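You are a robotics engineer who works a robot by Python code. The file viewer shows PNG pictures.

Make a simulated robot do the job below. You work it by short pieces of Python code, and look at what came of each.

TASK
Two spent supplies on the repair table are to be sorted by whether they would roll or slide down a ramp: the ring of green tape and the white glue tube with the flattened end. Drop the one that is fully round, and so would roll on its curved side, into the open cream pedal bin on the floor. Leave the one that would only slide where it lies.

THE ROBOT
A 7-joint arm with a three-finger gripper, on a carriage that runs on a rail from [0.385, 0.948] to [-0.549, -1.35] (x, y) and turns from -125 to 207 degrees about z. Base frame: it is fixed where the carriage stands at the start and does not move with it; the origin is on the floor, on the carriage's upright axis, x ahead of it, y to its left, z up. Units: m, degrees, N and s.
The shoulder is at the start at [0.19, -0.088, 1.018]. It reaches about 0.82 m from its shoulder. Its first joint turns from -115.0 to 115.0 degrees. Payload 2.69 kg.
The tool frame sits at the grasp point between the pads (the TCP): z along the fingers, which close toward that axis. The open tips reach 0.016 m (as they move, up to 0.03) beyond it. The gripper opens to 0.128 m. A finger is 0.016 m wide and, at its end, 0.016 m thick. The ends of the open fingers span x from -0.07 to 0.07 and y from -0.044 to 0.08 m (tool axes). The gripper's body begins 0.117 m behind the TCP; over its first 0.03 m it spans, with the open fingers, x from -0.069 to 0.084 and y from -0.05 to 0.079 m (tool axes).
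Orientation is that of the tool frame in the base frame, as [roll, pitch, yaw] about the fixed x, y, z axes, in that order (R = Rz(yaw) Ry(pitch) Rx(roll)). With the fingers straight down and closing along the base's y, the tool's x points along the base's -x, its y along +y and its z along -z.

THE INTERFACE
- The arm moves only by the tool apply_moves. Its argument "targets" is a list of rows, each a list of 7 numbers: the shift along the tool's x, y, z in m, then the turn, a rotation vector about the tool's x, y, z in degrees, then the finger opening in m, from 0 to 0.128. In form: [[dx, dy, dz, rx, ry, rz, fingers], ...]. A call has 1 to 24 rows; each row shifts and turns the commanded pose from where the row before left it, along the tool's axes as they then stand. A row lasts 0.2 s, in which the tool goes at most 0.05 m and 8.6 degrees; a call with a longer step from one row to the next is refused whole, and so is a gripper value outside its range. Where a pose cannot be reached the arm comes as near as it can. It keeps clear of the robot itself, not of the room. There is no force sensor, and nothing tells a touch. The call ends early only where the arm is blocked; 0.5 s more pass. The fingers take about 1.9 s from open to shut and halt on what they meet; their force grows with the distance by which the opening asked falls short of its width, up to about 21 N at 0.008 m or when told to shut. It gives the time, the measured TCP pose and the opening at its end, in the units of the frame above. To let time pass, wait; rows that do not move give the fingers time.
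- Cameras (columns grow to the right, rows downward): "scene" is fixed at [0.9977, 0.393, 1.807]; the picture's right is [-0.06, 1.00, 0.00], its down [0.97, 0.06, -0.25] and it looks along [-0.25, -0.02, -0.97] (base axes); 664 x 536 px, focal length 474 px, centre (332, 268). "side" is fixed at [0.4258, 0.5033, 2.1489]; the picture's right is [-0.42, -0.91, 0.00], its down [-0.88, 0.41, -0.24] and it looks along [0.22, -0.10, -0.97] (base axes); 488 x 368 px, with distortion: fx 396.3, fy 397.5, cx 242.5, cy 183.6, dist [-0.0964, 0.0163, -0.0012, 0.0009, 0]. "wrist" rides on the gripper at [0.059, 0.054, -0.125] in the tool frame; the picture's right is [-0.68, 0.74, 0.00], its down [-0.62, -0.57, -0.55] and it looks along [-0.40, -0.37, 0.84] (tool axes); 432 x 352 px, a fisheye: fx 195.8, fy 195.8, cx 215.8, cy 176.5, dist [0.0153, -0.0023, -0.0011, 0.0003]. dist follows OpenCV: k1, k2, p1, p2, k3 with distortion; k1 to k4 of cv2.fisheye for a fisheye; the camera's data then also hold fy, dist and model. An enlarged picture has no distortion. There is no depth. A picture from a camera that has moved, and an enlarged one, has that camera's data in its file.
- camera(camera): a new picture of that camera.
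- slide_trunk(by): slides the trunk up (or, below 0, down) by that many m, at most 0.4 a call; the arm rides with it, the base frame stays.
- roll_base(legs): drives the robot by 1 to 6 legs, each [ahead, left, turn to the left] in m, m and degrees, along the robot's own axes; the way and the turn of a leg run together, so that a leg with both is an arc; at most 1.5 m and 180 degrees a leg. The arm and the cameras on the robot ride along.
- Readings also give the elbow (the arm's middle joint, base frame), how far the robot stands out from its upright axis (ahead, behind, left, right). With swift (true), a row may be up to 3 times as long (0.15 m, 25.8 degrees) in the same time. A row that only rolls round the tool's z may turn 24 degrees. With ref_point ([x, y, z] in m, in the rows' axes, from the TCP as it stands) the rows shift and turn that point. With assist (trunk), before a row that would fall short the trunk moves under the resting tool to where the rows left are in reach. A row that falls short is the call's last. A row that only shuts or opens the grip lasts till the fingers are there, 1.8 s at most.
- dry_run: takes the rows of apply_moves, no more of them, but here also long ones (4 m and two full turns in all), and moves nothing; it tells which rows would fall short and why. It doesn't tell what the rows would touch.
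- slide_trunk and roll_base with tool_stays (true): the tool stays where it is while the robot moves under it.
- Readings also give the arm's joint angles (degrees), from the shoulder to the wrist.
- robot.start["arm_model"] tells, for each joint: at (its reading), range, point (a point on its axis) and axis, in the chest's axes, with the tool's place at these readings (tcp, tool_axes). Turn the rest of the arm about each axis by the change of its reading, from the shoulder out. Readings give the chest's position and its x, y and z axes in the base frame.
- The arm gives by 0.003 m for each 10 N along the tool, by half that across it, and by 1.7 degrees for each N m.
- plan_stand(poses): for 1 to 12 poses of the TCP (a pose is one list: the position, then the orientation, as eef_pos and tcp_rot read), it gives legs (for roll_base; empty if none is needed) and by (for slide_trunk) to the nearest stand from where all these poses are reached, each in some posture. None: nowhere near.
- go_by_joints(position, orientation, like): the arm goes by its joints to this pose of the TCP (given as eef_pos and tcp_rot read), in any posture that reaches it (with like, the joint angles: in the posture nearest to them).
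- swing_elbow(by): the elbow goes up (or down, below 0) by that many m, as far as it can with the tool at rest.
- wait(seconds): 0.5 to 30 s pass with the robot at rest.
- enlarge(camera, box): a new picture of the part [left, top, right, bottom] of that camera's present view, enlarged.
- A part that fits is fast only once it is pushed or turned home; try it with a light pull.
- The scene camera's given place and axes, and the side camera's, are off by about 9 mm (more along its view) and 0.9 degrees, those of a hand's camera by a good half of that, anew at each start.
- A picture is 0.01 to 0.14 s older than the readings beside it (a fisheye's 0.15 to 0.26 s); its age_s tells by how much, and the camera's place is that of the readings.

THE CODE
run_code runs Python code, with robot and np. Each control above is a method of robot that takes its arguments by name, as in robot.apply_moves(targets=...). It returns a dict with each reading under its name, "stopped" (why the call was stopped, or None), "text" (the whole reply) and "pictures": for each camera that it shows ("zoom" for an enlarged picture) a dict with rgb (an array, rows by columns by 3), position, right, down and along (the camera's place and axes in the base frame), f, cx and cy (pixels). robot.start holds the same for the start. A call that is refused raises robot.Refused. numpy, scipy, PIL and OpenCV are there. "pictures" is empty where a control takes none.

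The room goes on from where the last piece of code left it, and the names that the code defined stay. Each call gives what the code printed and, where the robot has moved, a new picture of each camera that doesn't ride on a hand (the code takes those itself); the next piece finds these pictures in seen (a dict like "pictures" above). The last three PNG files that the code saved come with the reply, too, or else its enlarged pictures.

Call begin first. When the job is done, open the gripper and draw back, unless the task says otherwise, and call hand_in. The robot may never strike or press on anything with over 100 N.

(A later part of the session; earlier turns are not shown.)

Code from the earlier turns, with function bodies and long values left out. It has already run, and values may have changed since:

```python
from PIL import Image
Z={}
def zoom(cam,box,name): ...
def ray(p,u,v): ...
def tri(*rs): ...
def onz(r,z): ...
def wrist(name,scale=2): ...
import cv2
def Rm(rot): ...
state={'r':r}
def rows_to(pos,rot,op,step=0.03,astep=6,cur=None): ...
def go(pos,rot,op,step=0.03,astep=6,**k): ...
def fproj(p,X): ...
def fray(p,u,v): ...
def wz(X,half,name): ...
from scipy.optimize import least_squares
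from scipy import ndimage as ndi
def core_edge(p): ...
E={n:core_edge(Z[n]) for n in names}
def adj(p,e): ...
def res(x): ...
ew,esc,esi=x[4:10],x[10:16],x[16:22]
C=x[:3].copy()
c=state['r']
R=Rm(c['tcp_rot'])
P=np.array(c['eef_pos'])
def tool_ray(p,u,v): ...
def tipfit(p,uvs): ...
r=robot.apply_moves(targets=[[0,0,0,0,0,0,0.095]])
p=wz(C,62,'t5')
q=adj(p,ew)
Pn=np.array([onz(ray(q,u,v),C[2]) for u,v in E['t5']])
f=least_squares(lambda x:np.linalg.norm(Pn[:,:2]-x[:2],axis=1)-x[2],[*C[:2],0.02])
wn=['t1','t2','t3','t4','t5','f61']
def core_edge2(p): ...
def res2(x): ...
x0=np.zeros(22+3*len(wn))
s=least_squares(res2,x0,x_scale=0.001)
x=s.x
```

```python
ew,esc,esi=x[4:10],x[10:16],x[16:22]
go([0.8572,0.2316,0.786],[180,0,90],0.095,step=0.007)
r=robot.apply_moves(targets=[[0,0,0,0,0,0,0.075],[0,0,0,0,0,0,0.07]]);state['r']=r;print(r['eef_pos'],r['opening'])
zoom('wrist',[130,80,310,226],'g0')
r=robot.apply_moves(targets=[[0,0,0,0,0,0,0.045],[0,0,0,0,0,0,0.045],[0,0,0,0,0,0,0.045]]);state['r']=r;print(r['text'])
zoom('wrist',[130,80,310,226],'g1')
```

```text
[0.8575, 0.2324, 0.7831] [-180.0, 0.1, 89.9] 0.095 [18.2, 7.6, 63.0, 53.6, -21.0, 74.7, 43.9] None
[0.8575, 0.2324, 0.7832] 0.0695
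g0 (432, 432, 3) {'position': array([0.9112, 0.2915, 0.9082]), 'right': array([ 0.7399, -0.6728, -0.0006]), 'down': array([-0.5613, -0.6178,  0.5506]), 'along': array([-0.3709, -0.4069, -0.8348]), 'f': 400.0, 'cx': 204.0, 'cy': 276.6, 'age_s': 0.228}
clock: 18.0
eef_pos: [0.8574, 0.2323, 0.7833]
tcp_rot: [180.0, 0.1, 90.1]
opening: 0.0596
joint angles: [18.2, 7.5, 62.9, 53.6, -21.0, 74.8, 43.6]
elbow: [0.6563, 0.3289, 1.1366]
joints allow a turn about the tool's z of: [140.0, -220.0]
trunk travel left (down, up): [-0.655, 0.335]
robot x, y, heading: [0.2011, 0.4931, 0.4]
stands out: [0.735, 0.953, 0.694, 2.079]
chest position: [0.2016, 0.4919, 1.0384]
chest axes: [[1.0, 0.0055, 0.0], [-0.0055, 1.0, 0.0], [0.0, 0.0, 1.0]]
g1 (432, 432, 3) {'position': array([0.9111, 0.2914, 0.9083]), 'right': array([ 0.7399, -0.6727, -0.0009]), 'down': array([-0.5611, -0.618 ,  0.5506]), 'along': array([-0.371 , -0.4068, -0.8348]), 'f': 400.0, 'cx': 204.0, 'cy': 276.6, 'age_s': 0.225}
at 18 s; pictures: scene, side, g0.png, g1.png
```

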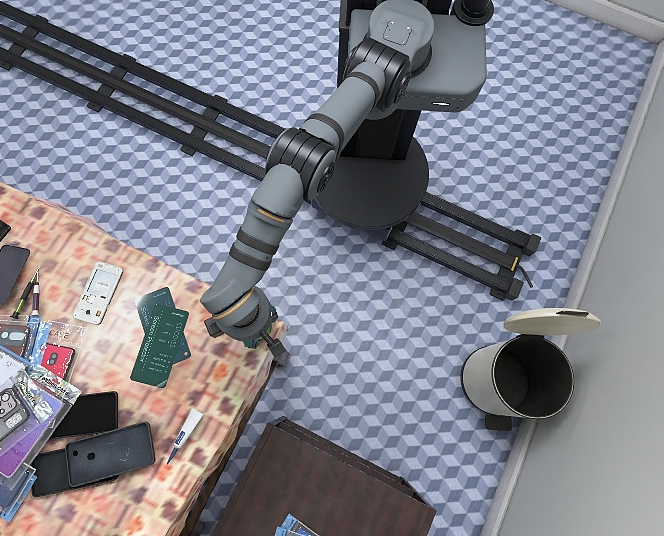

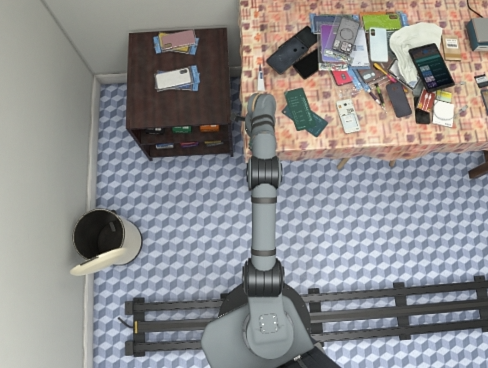

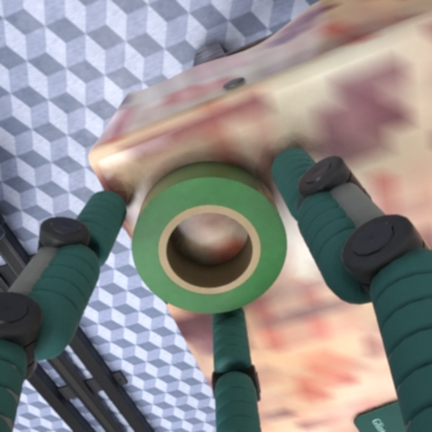

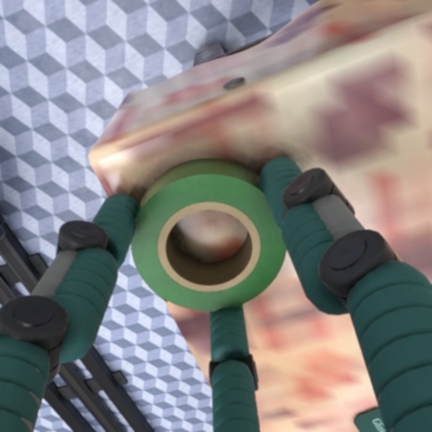

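```python
G=0.045
go([0.8574,0.2323,0.80],[180,0,90],G,step=0.006)
zoom('wrist',[130,80,310,226],'g2')
go([0.852,0.2345,0.85],[180,0,90],G,step=0.015)
zoom('wrist',[130,80,310,226],'g3')
```

```text
[0.8587, 0.2336, 0.8029] [180.0, 0.1, 90.1] 0.0596 [18.5, 7.1, 61.3, 52.8, -22.1, 77.8, 42.7] None
g2 (432, 432, 3) {'position': array([0.9131, 0.2932, 0.9275]), 'right': array([ 0.7374, -0.6753,  0.0015]), 'down': array([-0.5648, -0.6155,  0.5497]), 'along': array([-0.3703, -0.4062, -0.8354]), 'f': 400.0, 'cx': 204.0, 'cy': 276.6, 'age_s': 0.239}
[0.85, 0.234, 0.8471] [-180.0, 0.0, 90.1] 0.0596 [19.0, 6.9, 55.4, 54.1, -24.2, 83.7, 40.2] None
g3 (432, 432, 3) {'position': array([0.9042, 0.2917, 0.9731]), 'right': array([ 0.7379, -0.6749, -0.0003]), 'down': array([-0.5636, -0.6166,  0.5498]), 'along': array([-0.3713, -0.4056, -0.8353]), 'f': 400.0, 'cx': 204.0, 'cy': 276.6, 'age_s': 0.235}
at 20 s; pictures: scene, side, g2.png, g3.png
```

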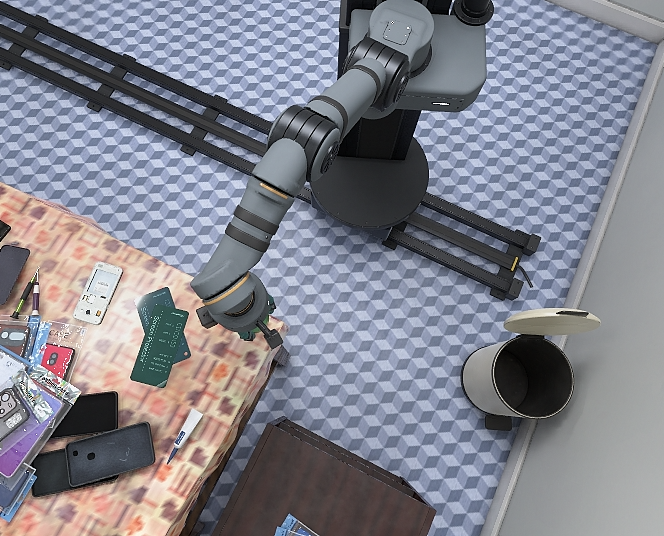

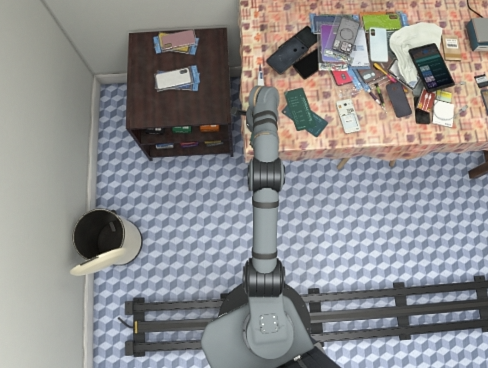

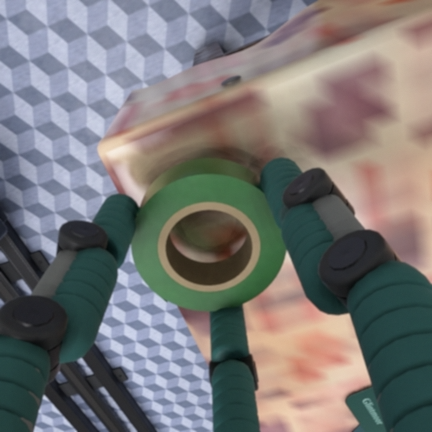

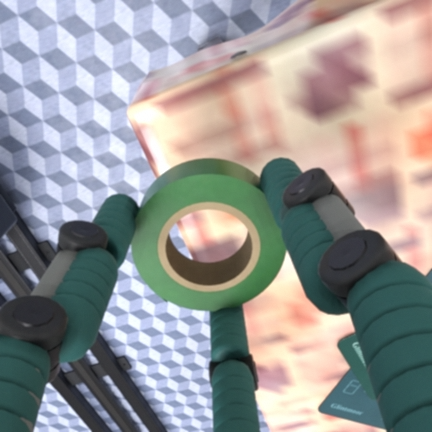

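```python
go([0.74,0.29,0.88],[180,0,90],G,step=0.025)
A=adj(Z['sc_b'],esc);B=adj(Z['si_b'],esi)
pa=[(195,312),(490,330),(345,461),(230,205),(450,222),(240,410),(450,420),(205,250)]
pb=[(97,175),(310,165),(205,60),(125,100),(275,85),(130,247)]
def fb(x):
    return [np.linalg.norm(onz(ray(c,*uv),x[2])[:2]-x[:2])-x[3] for c,l in((A,pa),(B,pb)) for uv in l]
f=least_squares(fb,[.9,1.05,.25,.13]);print('rim',f.x,np.abs(f.fun).max())
print('lid handle',tri(ray(A,426,83),ray(B,203,249)),tri(ray(A,541,84),ray(B,125,282)))
print('lid',tri(ray(A,237,124),ray(B,319,216)),tri(ray(A,585,119),ray(B,84,314)))
n=np.array([.3765,.9264,0])
for c,uv in [(A,(470,10)),(A,(280,530)),(B,(194,10)),(B,(183,360))]:
    X=onz(ray(c,*uv),0);print('skirting foot',X,X@n)
print('bin along n',f.x[:3]@n)
wrist('w4')
```

```text
[0.7419, 0.29, 0.8828] [180.0, -0.2, 90.1] 0.0596 [18.0, 7.7, 26.7, 100.8, -16.4, 61.6, 47.8] None
rim [0.8992 1.0246 0.3085 0.1261] 0.003562295024408302
lid handle (array([0.7494, 0.9802, 0.5758]), [np.float64(0.0026401142063391084), np.float64(0.00264011420633907)]) (array([0.7482, 1.0565, 0.5916]), [np.float64(0.0023133841116756014), np.float64(0.002313384111675471)])
lid (array([0.7617, 0.898 , 0.4166]), [np.float64(0.0027728048589538796), np.float64(0.0027728048589542075)]) (array([0.7546, 1.1396, 0.4979]), [np.float64(0.0026301063112281367), np.float64(0.0026301063112282473)])
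skirting foot [0.552  1.3119 0.    ] 1.4231873578770013
skirting foot [1.1032 1.0821 0.    ] 1.4178305488732892
skirting foot [1.191  1.0469 0.    ] 1.4182321265992919
skirting foot [0.7382 1.2253 0.    ] 1.4130570982803743
bin along n 1.287707931313926
at 22 s; pictures: scene, side, w4.png
```

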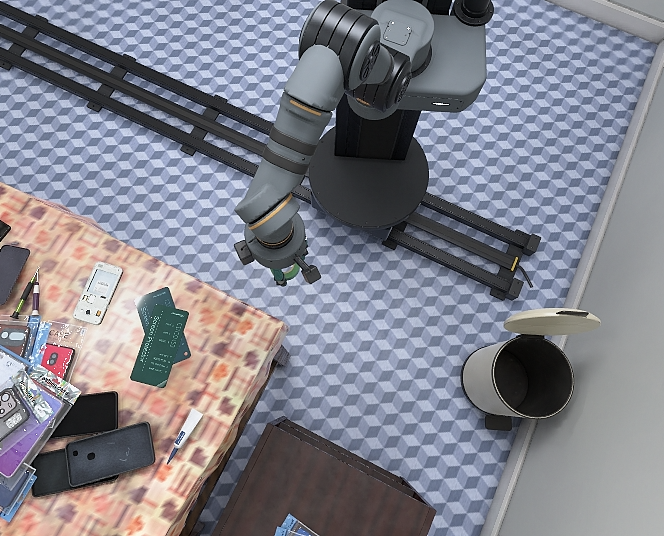

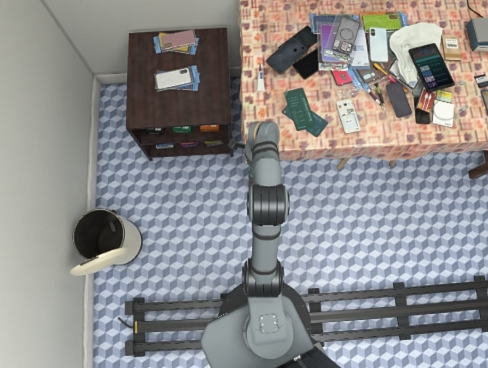

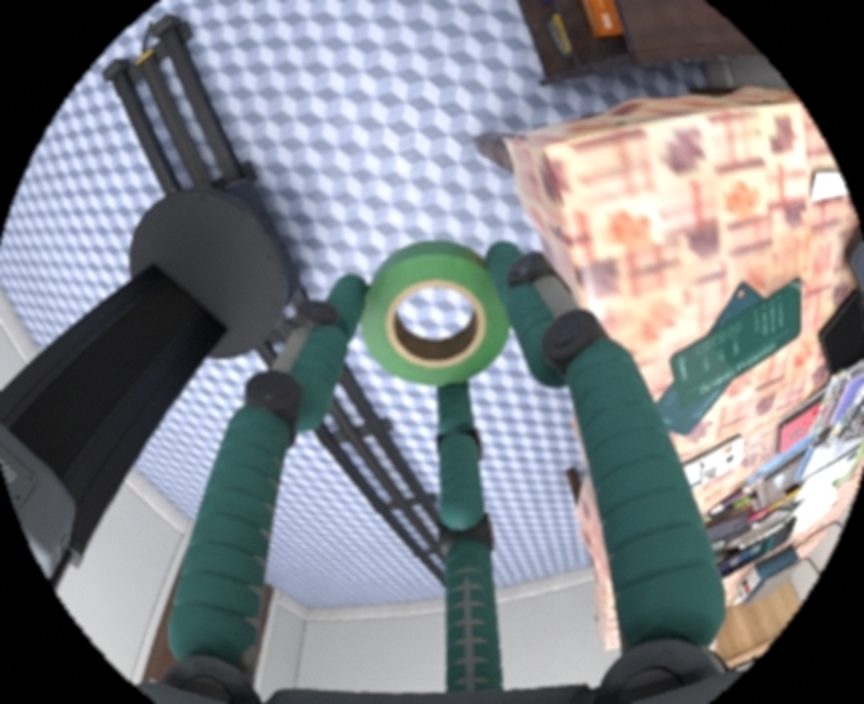

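```python
r=robot.roll_base(legs=[[0.172,0.415,0.0]]);state['r']=r;print(r['text'])
wrist('w5')
for tgt,yaw in (([0.90,1.0,0.80],90),([0.90,1.0,0.80],120),([0.90,1.0,0.60],120)):
    print(robot.dry_run(targets=rows_to(tgt,[180,0,yaw],G))['text'])
```

```text
clock: 24.8
eef_pos: [0.9105, 0.703, 0.8831]
tcp_rot: [180.0, -0.3, 90.1]
opening: 0.0596
joint angles: [18.1, 7.7, 26.9, 100.7, -16.3, 61.6, 47.7]
elbow: [0.7235, 0.7909, 1.2794]
trunk travel left (down, up): [-0.654, 0.336]
robot x, y, heading: [0.3681, 0.905, 0.2]
stands out: [0.619, 1.123, 0.281, 2.492]
chest position: [0.368, 0.9058, 1.036]
chest axes: [[1.0, 0.0054, 0.0005], [-0.0054, 1.0, 0.0007], [-0.0005, -0.0007, 1.0]]
every row is in reach
every row is in reach
every row is in reach
at 25 s; pictures: scene, side, w5.png
```

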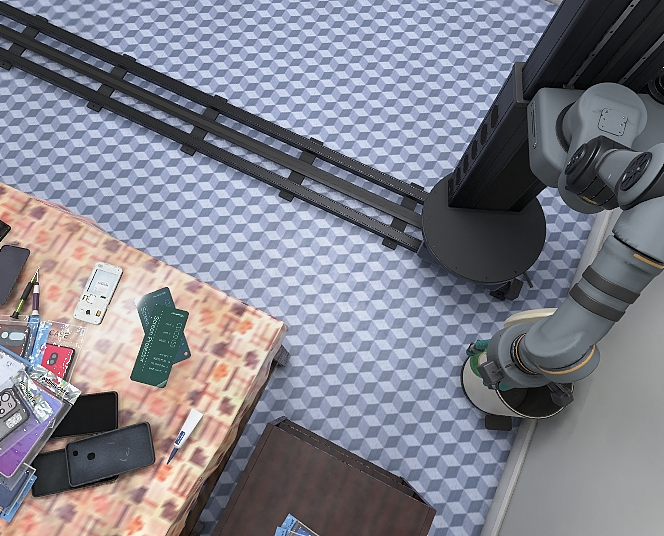

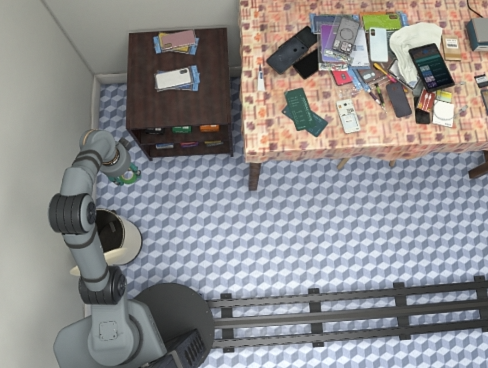

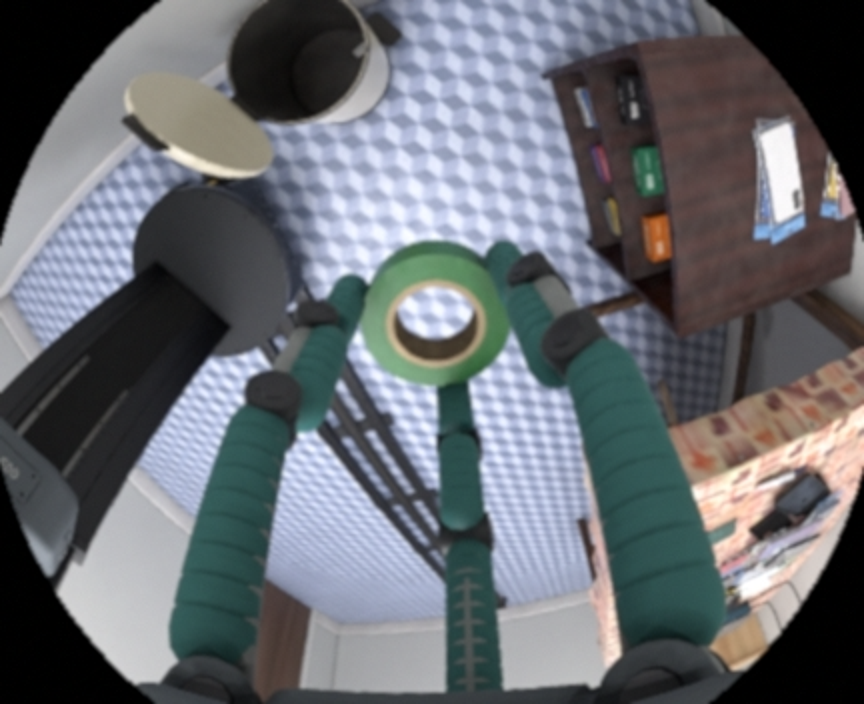

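```python
Z['w5']=Z['w5']
go([0.905,0.90,0.75],[180,0,75],G,step=0.025); print(state['r']['elbow'])
p=wrist('w6')
Bc=np.array([0.8992,1.0246,0.3085])
def overlay(p,name,c=Bc,rad=0.126):
    q=adj(p,ew);im=cv2.resize(p['rgb'],None,fx=2,fy=2,interpolation=cv2.INTER_CUBIC)
    for a in np.linspace(0,2*np.pi,40):
        u,v=fproj(q,c+rad*np.array([np.cos(a),np.sin(a),0]))*2; cv2.circle(im,(int(u),int(v)),2,(255,0,0),-1)
    Image.fromarray(im).save(name+'.png')
overlay(p,'w6'); overlay(Z['w5'],'w5o')
```

```text
[0.9072, 0.9012, 0.7517] [-179.8, 0.2, 74.9] 0.0596 [-6.4, 11.2, 39.3, 120.1, -6.6, 24.1, 95.1] None
[0.794, 0.9085, 1.2381]
at 27 s; pictures: scene, side, w6.png, w5o.png
```

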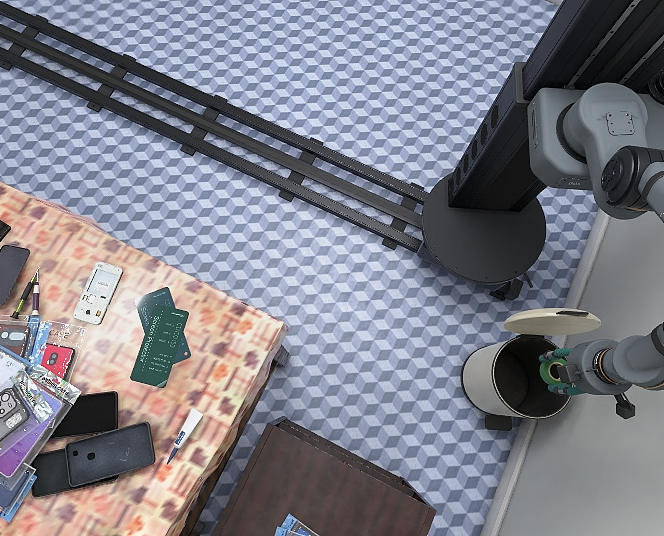

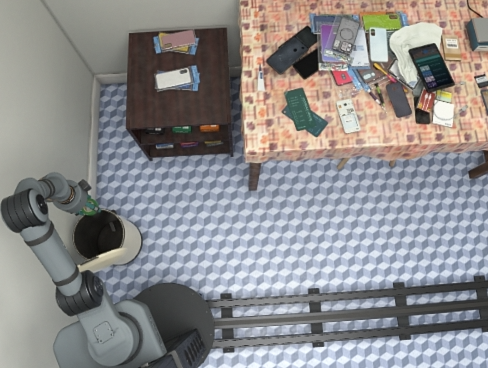

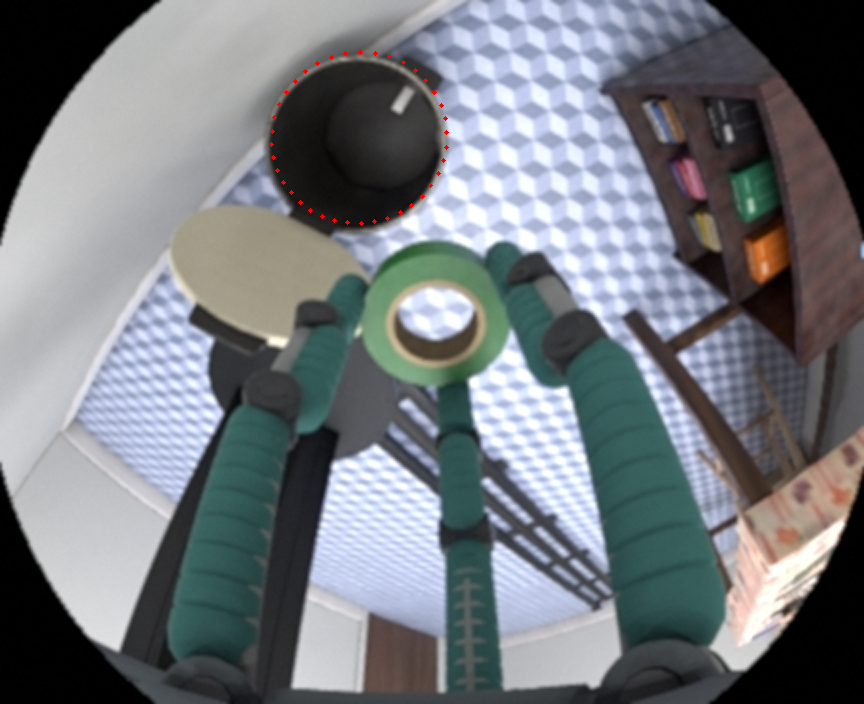

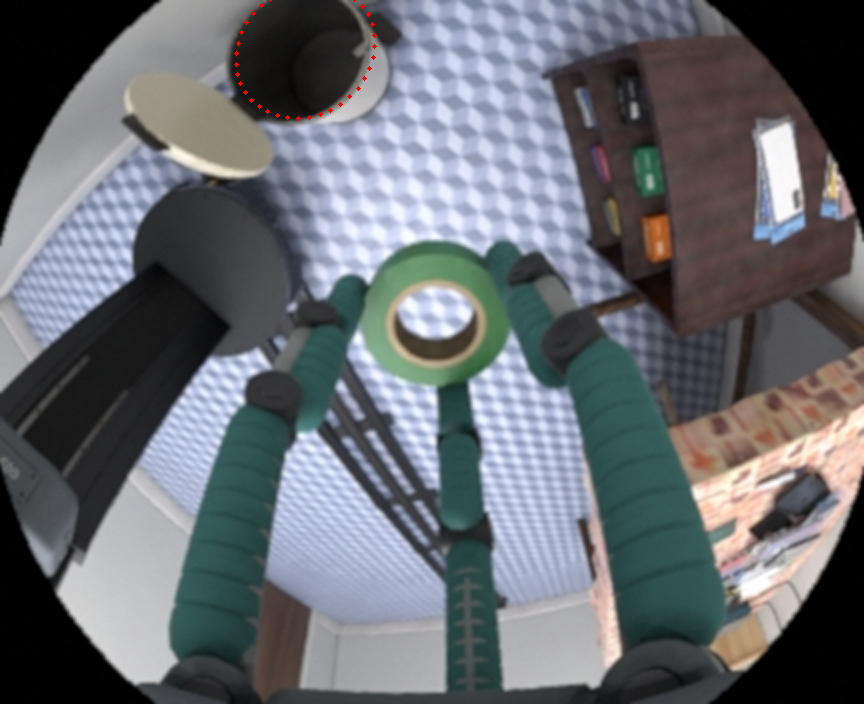

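```python
Bc=np.array([0.889,1.022,0.31])
go([0.903,0.995,0.75],[180,0,75],G,step=0.02); print(state['r']['elbow'])
r=robot.slide_trunk(by=-0.22);state['r']=r;print(r['text'])
p=wrist('w7');overlay(p,'w7',Bc)
zoom('scene',[440,220,664,440],'s7');zoom('side',[0,150,200,330],'i7')
```

```text
[0.8988, 0.9957, 0.7485] [179.7, -0.1, 74.9] 0.0596 [-16.4, 9.2, 39.6, 120.8, -5.4, 22.2, 106.8] None
[0.7876, 0.9811, 1.2342]
clock: 32.0
eef_pos: [0.8999, 0.9962, 0.5292]
tcp_rot: [179.8, -0.1, 74.9]
opening: 0.0596
joint angles: [-15.5, 7.9, 39.8, 121.0, -5.3, 21.8, 107.3]
elbow: [0.7887, 0.9782, 1.0185]
trunk travel left (down, up): [-0.434, 0.556]
robot x, y, heading: [0.371, 0.9079, 0.2]
stands out: [0.623, 1.124, 0.28, 2.493]
chest position: [0.369, 0.9074, 0.8188]
chest axes: [[1.0, 0.0055, -0.0001], [-0.0055, 1.0, 0.0], [0.0001, 0.0, 1.0]]
s7 (536, 664, 3) {'position': array([0.9977, 0.393 , 1.807 ]), 'right': array([-0.0624,  0.9981,  0.    ]), 'down': array([ 0.9658,  0.0604, -0.2521]), 'along': array([-0.2516, -0.0157, -0.9677]), 'f': 1153.5, 'cx': -144.9, 'cy': 116.9, 'age_s': 0.117}
i7 (372, 488, 3) {'position': array([0.4258, 0.5033, 2.1489]), 'right': array([-0.421 , -0.9071,  0.    ]), 'down': array([-0.8805,  0.4086, -0.2405]), 'along': array([ 0.2181, -0.1012, -0.9707]), 'f': 781.5, 'cx': 516.6, 'cy': 68.2, 'age_s': 0.12}
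at 32 s; pictures: scene, side, w7.png, s7.png, i7.png
```

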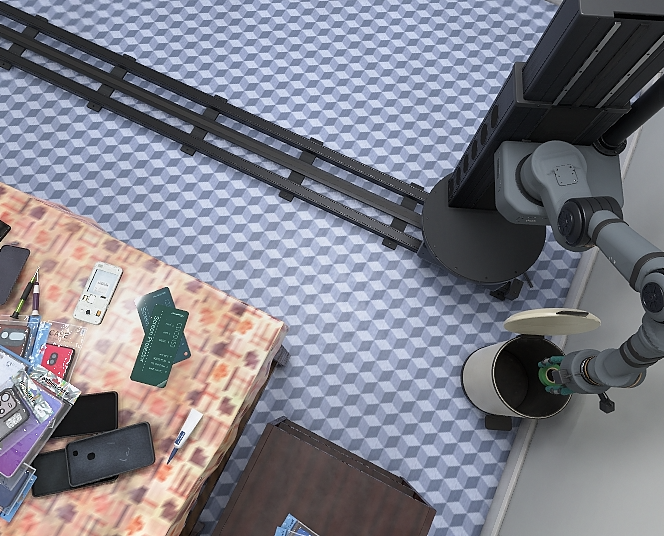

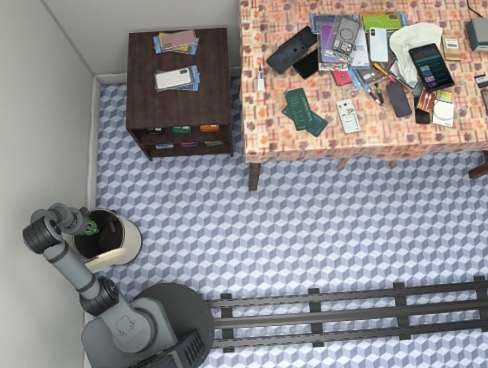

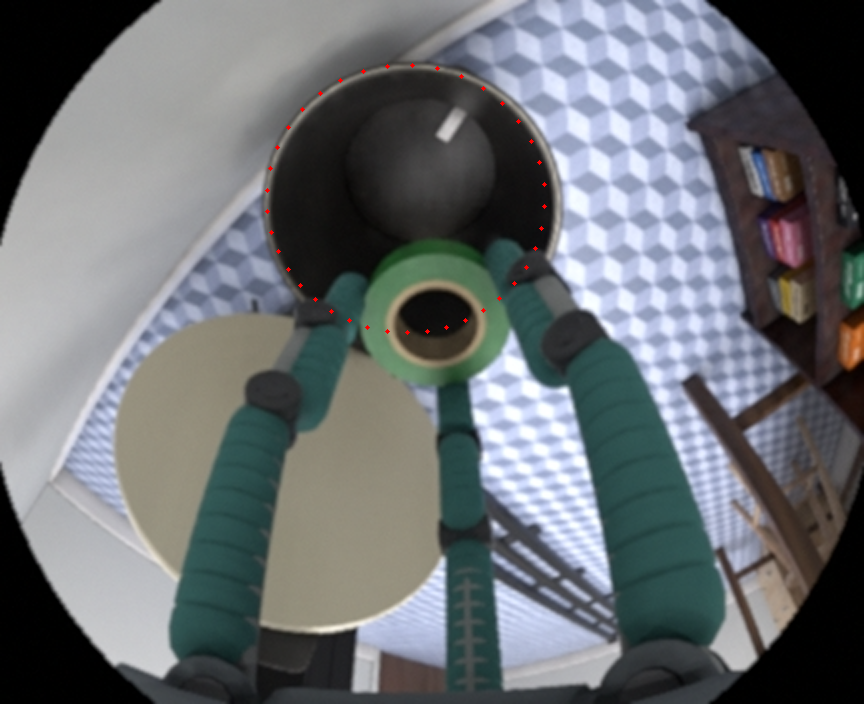

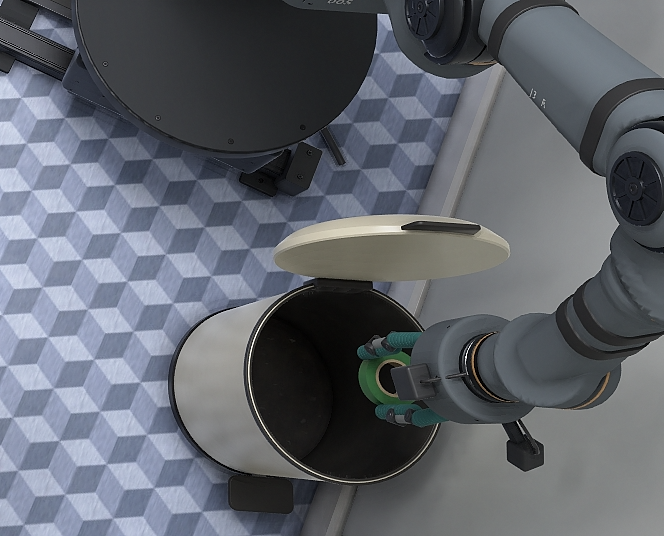

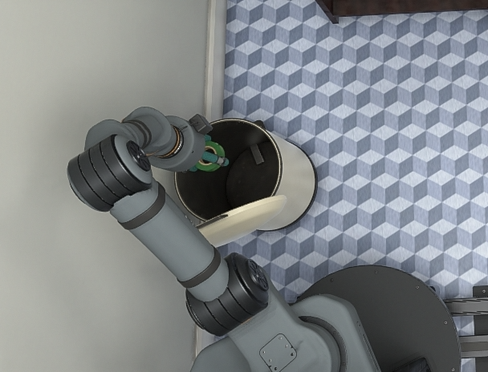

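```python
r=robot.slide_trunk(by=-0.12);state['r']=r;print(r['eef_pos'],r['stopped'])
if not r['stopped']:
    r=robot.slide_trunk(by=-0.085);state['r']=r;print(r['text'])
p=wrist('w8');overlay(p,'w8',Bc)
zoom('scene',[440,220,664,440],'s8');zoom('side',[20,170,180,310],'i8')
```

```text
[0.9012, 0.9964, 0.4088] None
clock: 35.6
eef_pos: [0.9008, 0.9969, 0.3236]
tcp_rot: [179.8, -0.1, 74.9]
opening: 0.0596
joint angles: [-15.2, 7.3, 39.6, 120.8, -5.4, 22.4, 107.4]
elbow: [0.7902, 0.9839, 0.8111]
trunk travel left (down, up): [-0.229, 0.761]
robot x, y, heading: [0.371, 0.9079, 0.2]
stands out: [0.623, 1.124, 0.28, 2.493]
chest position: [0.3692, 0.908, 0.6129]
chest axes: [[1.0, 0.0055, 0.0], [-0.0055, 1.0, 0.0], [0.0, 0.0, 1.0]]
s8 (536, 664, 3) {'position': array([0.9977, 0.393 , 1.807 ]), 'right': array([-0.0624,  0.9981,  0.    ]), 'down': array([ 0.9658,  0.0604, -0.2521]), 'along': array([-0.2516, -0.0157, -0.9677]), 'f': 1153.5, 'cx': -144.9, 'cy': 116.9, 'age_s': 0.094}
i8 (372, 488, 3) {'position': array([0.4258, 0.5033, 2.1489]), 'right': array([-0.421 , -0.9071,  0.    ]), 'down': array([-0.8805,  0.4086, -0.2405]), 'along': array([ 0.2181, -0.1012, -0.9707]), 'f': 1013.2, 'cx': 621.3, 'cy': 35.4, 'age_s': 0.097}
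at 36 s; pictures: scene, side, w8.png, s8.png, i8.png
```

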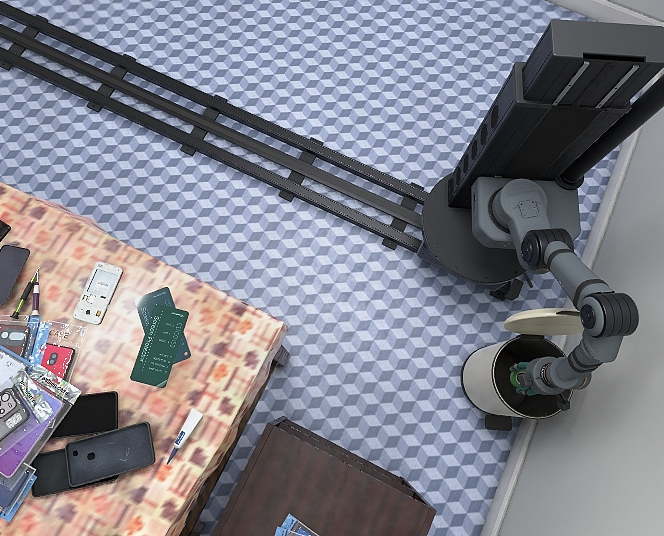

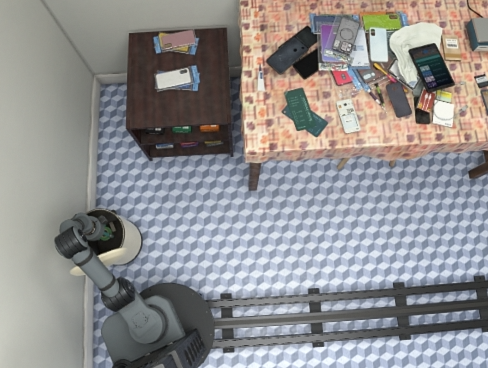

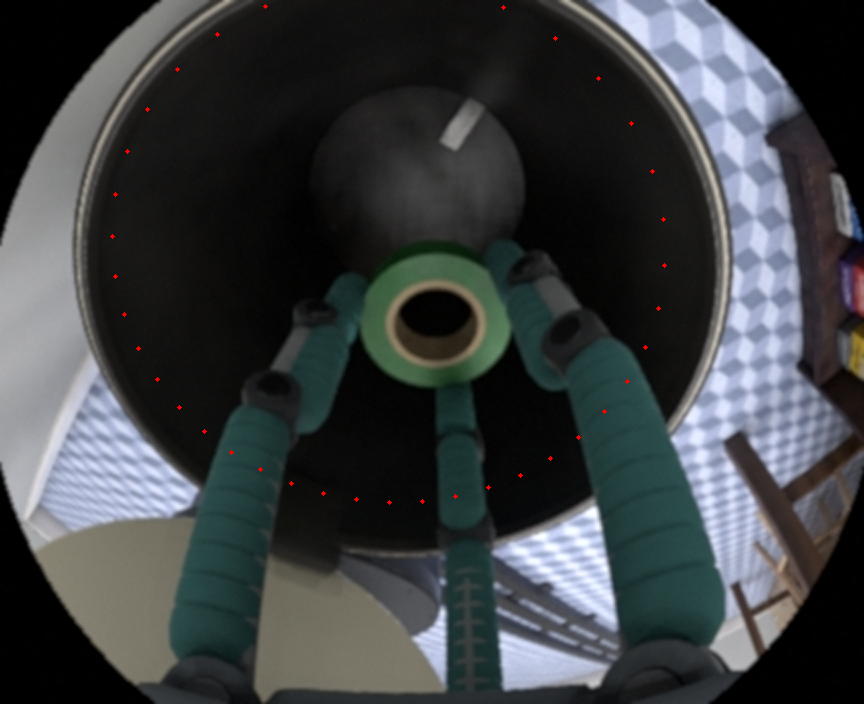

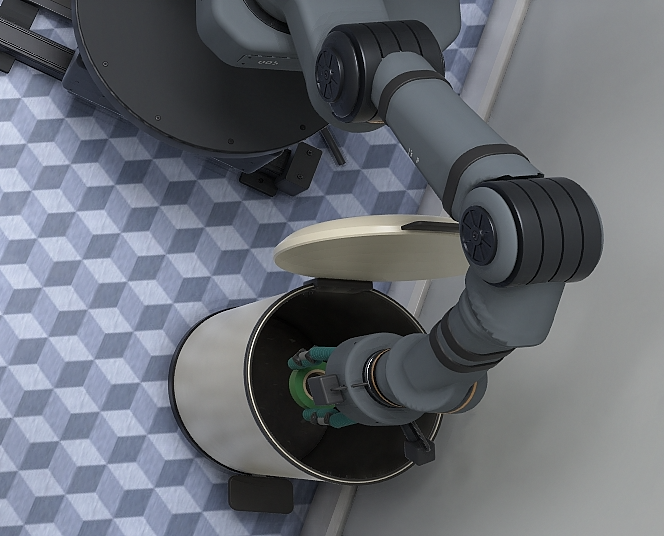

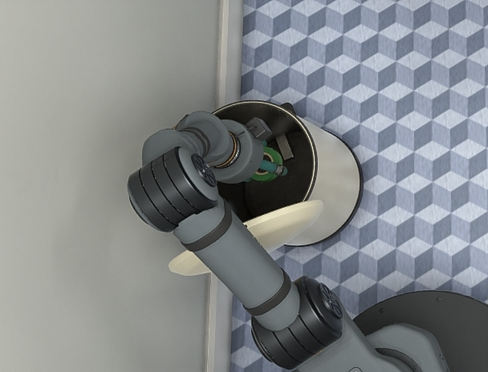

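```python
r=robot.apply_moves(targets=[[0,0,0,0,0,0,0.088]]);print(r['opening'],r['stopped'])
r=robot.wait(seconds=2);state['r']=r
wrist('w9');zoom('wrist',[140,25,280,155],'w9z')
```

```text
0.0876 None
w9z (432, 432, 3) {'position': array([0.9669, 1.0387, 0.4487]), 'right': array([ 0.5353, -0.8446,  0.0009]), 'down': array([-0.7077, -0.448 ,  0.5462]), 'along': array([-0.461 , -0.293 , -0.8376]), 'f': 457.0, 'cx': 235.8, 'cy': 476.8, 'age_s': 0.232}
at 38 s; pictures: scene, side, w9.png, w9z.png
```

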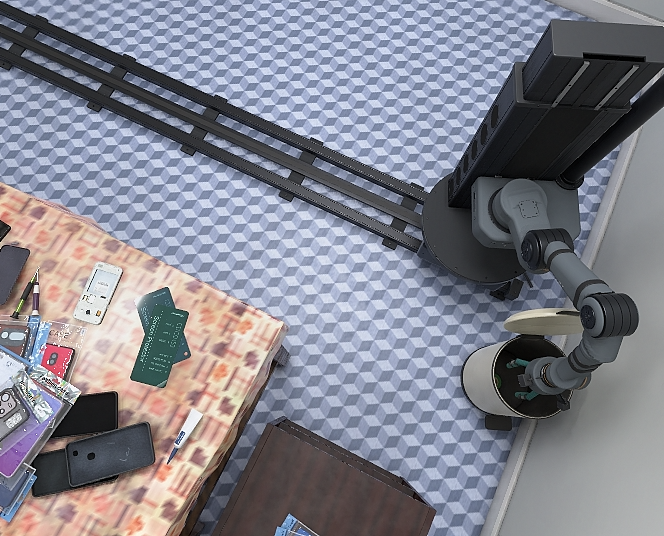

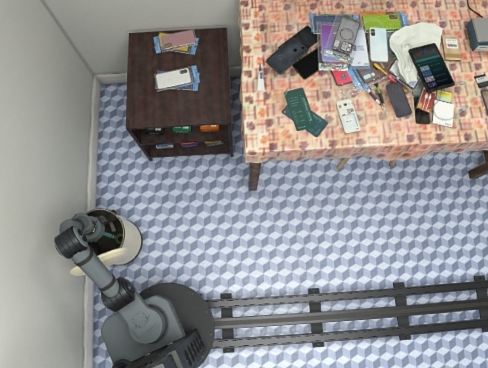

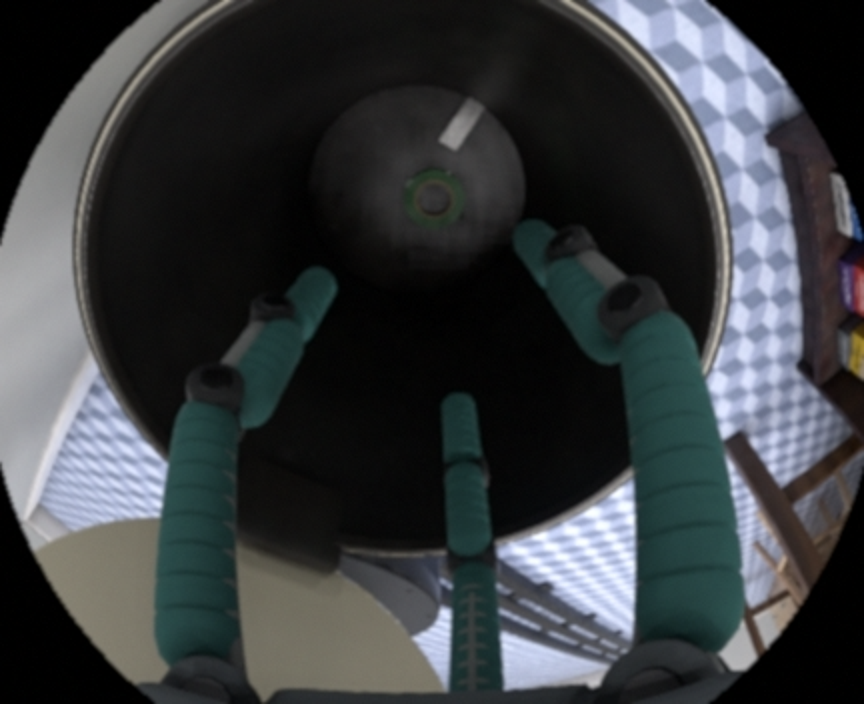

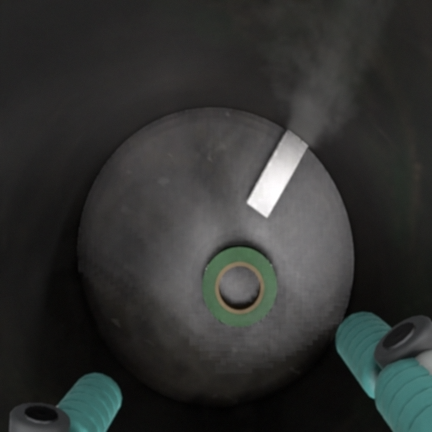

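```python
r=robot.slide_trunk(by=0.22);print(r['eef_pos'],r['stopped'])
r=robot.slide_trunk(by=0.205);state['r']=r;print(r['eef_pos'],r['stopped'])
go([0.88,0.72,0.90],[180,0,90],0.128,step=0.025)
r=robot.roll_base(legs=[[-0.06,-0.147,0.0]]);state['r']=r;print(r['text'])
old={k:Z[k]['rgb'] for k in ('sc_b','sc_g')}
zoom('scene',[440,290,620,440],'e_b');zoom('scene',[130,390,240,480],'e_g');zoom('side',[50,195,170,285],'e_i')
```

```text
[0.8995, 0.9963, 0.5421] None
[0.9004, 0.9959, 0.7478] None
[0.8793, 0.7198, 0.9014] [-180.0, -0.4, 90.2] 0.1275 [17.1, 9.0, 19.1, 108.7, -16.2, 61.4, 47.3] None
clock: 49.4
eef_pos: [0.8178, 0.5712, 0.9005]
tcp_rot: [-180.0, -0.2, 90.0]
opening: 0.1275
joint angles: [17.0, 9.1, 18.9, 108.9, -16.3, 61.2, 47.6]
elbow: [0.6338, 0.6611, 1.2985]
trunk travel left (down, up): [-0.653, 0.337]
robot x, y, heading: [0.3078, 0.7611, 0.4]
stands out: [0.596, 1.063, 0.428, 2.345]
chest position: [0.3089, 0.7583, 1.0351]
chest axes: [[1.0, 0.0054, 0.0002], [-0.0054, 1.0, 0.0003], [-0.0002, -0.0003, 1.0]]
e_b (536, 664, 3) {'position': array([0.9977, 0.393 , 1.807 ]), 'right': array([-0.0624,  0.9981,  0.    ]), 'down': array([ 0.9658,  0.0604, -0.2521]), 'along': array([-0.2516, -0.0157, -0.9677]), 'f': 1691.8, 'cx': -375.5, 'cy': -78.6, 'age_s': 0.113}
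e_g (536, 664, 3) {'position': array([0.9977, 0.393 , 1.807 ]), 'right': array([-0.0624,  0.9981,  0.    ]), 'down': array([ 0.9658,  0.0604, -0.2521]), 'along': array([-0.2516, -0.0157, -0.9677]), 'f': 2819.7, 'cx': 1207.5, 'cy': -726.6, 'age_s': 0.113}
e_i (372, 488, 3) {'position': array([0.4258, 0.5033, 2.1489]), 'right': array([-0.421 , -0.9071,  0.    ]), 'down': array([-0.8805,  0.4086, -0.2405]), 'along': array([ 0.2181, -0.1012, -0.9707]), 'f': 1534.7, 'cx': 769.6, 'cy': -38.4, 'age_s': 0.115}
at 49 s; pictures: scene, side, e_b.png, e_g.png, e_i.png
```

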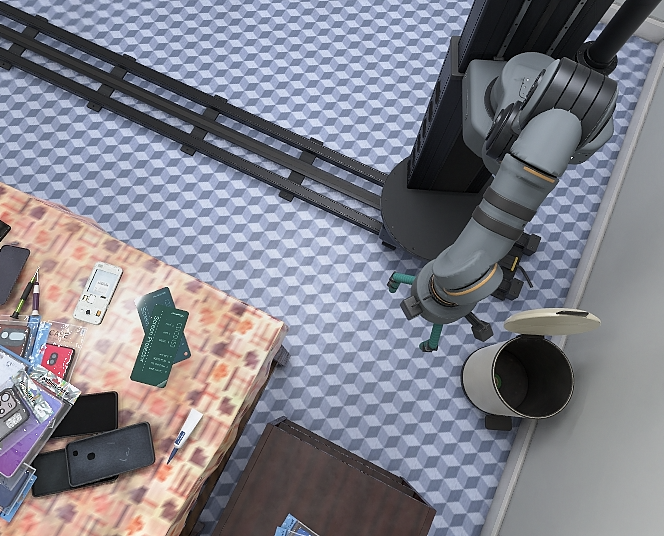

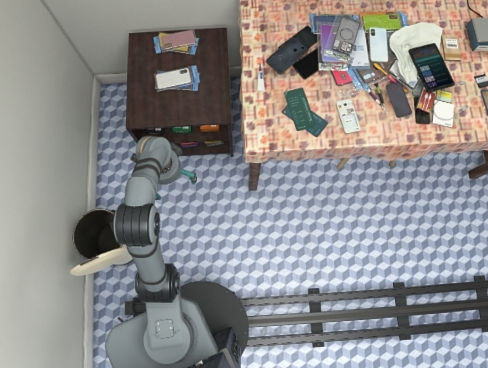

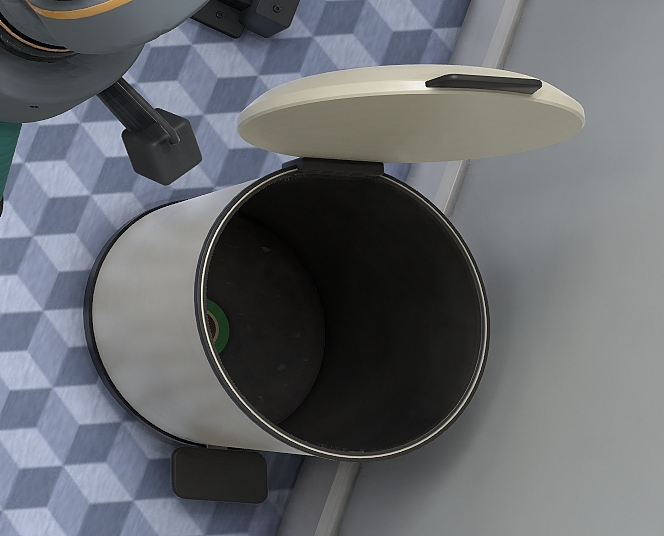

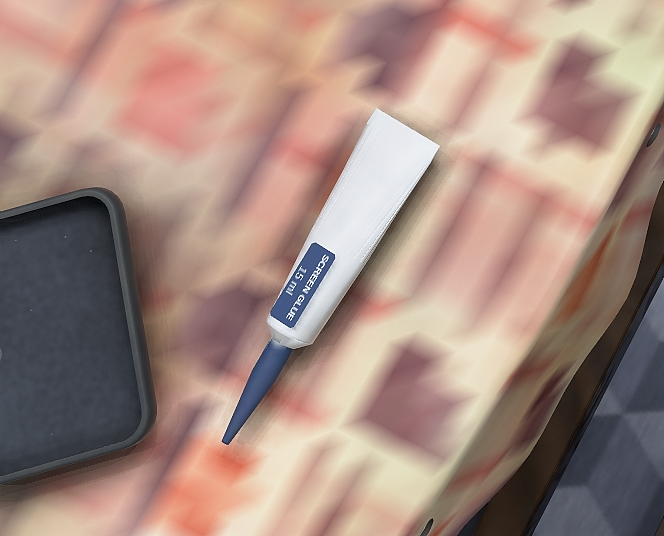

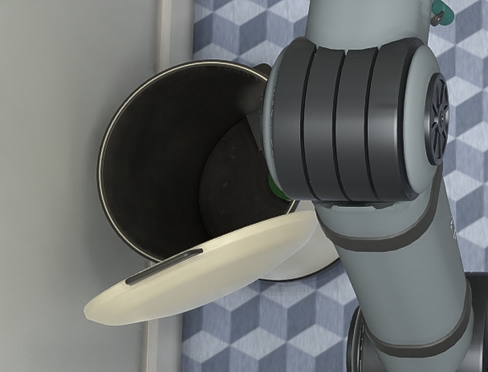

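Request:
hand_in()

```text
Handed in.
```

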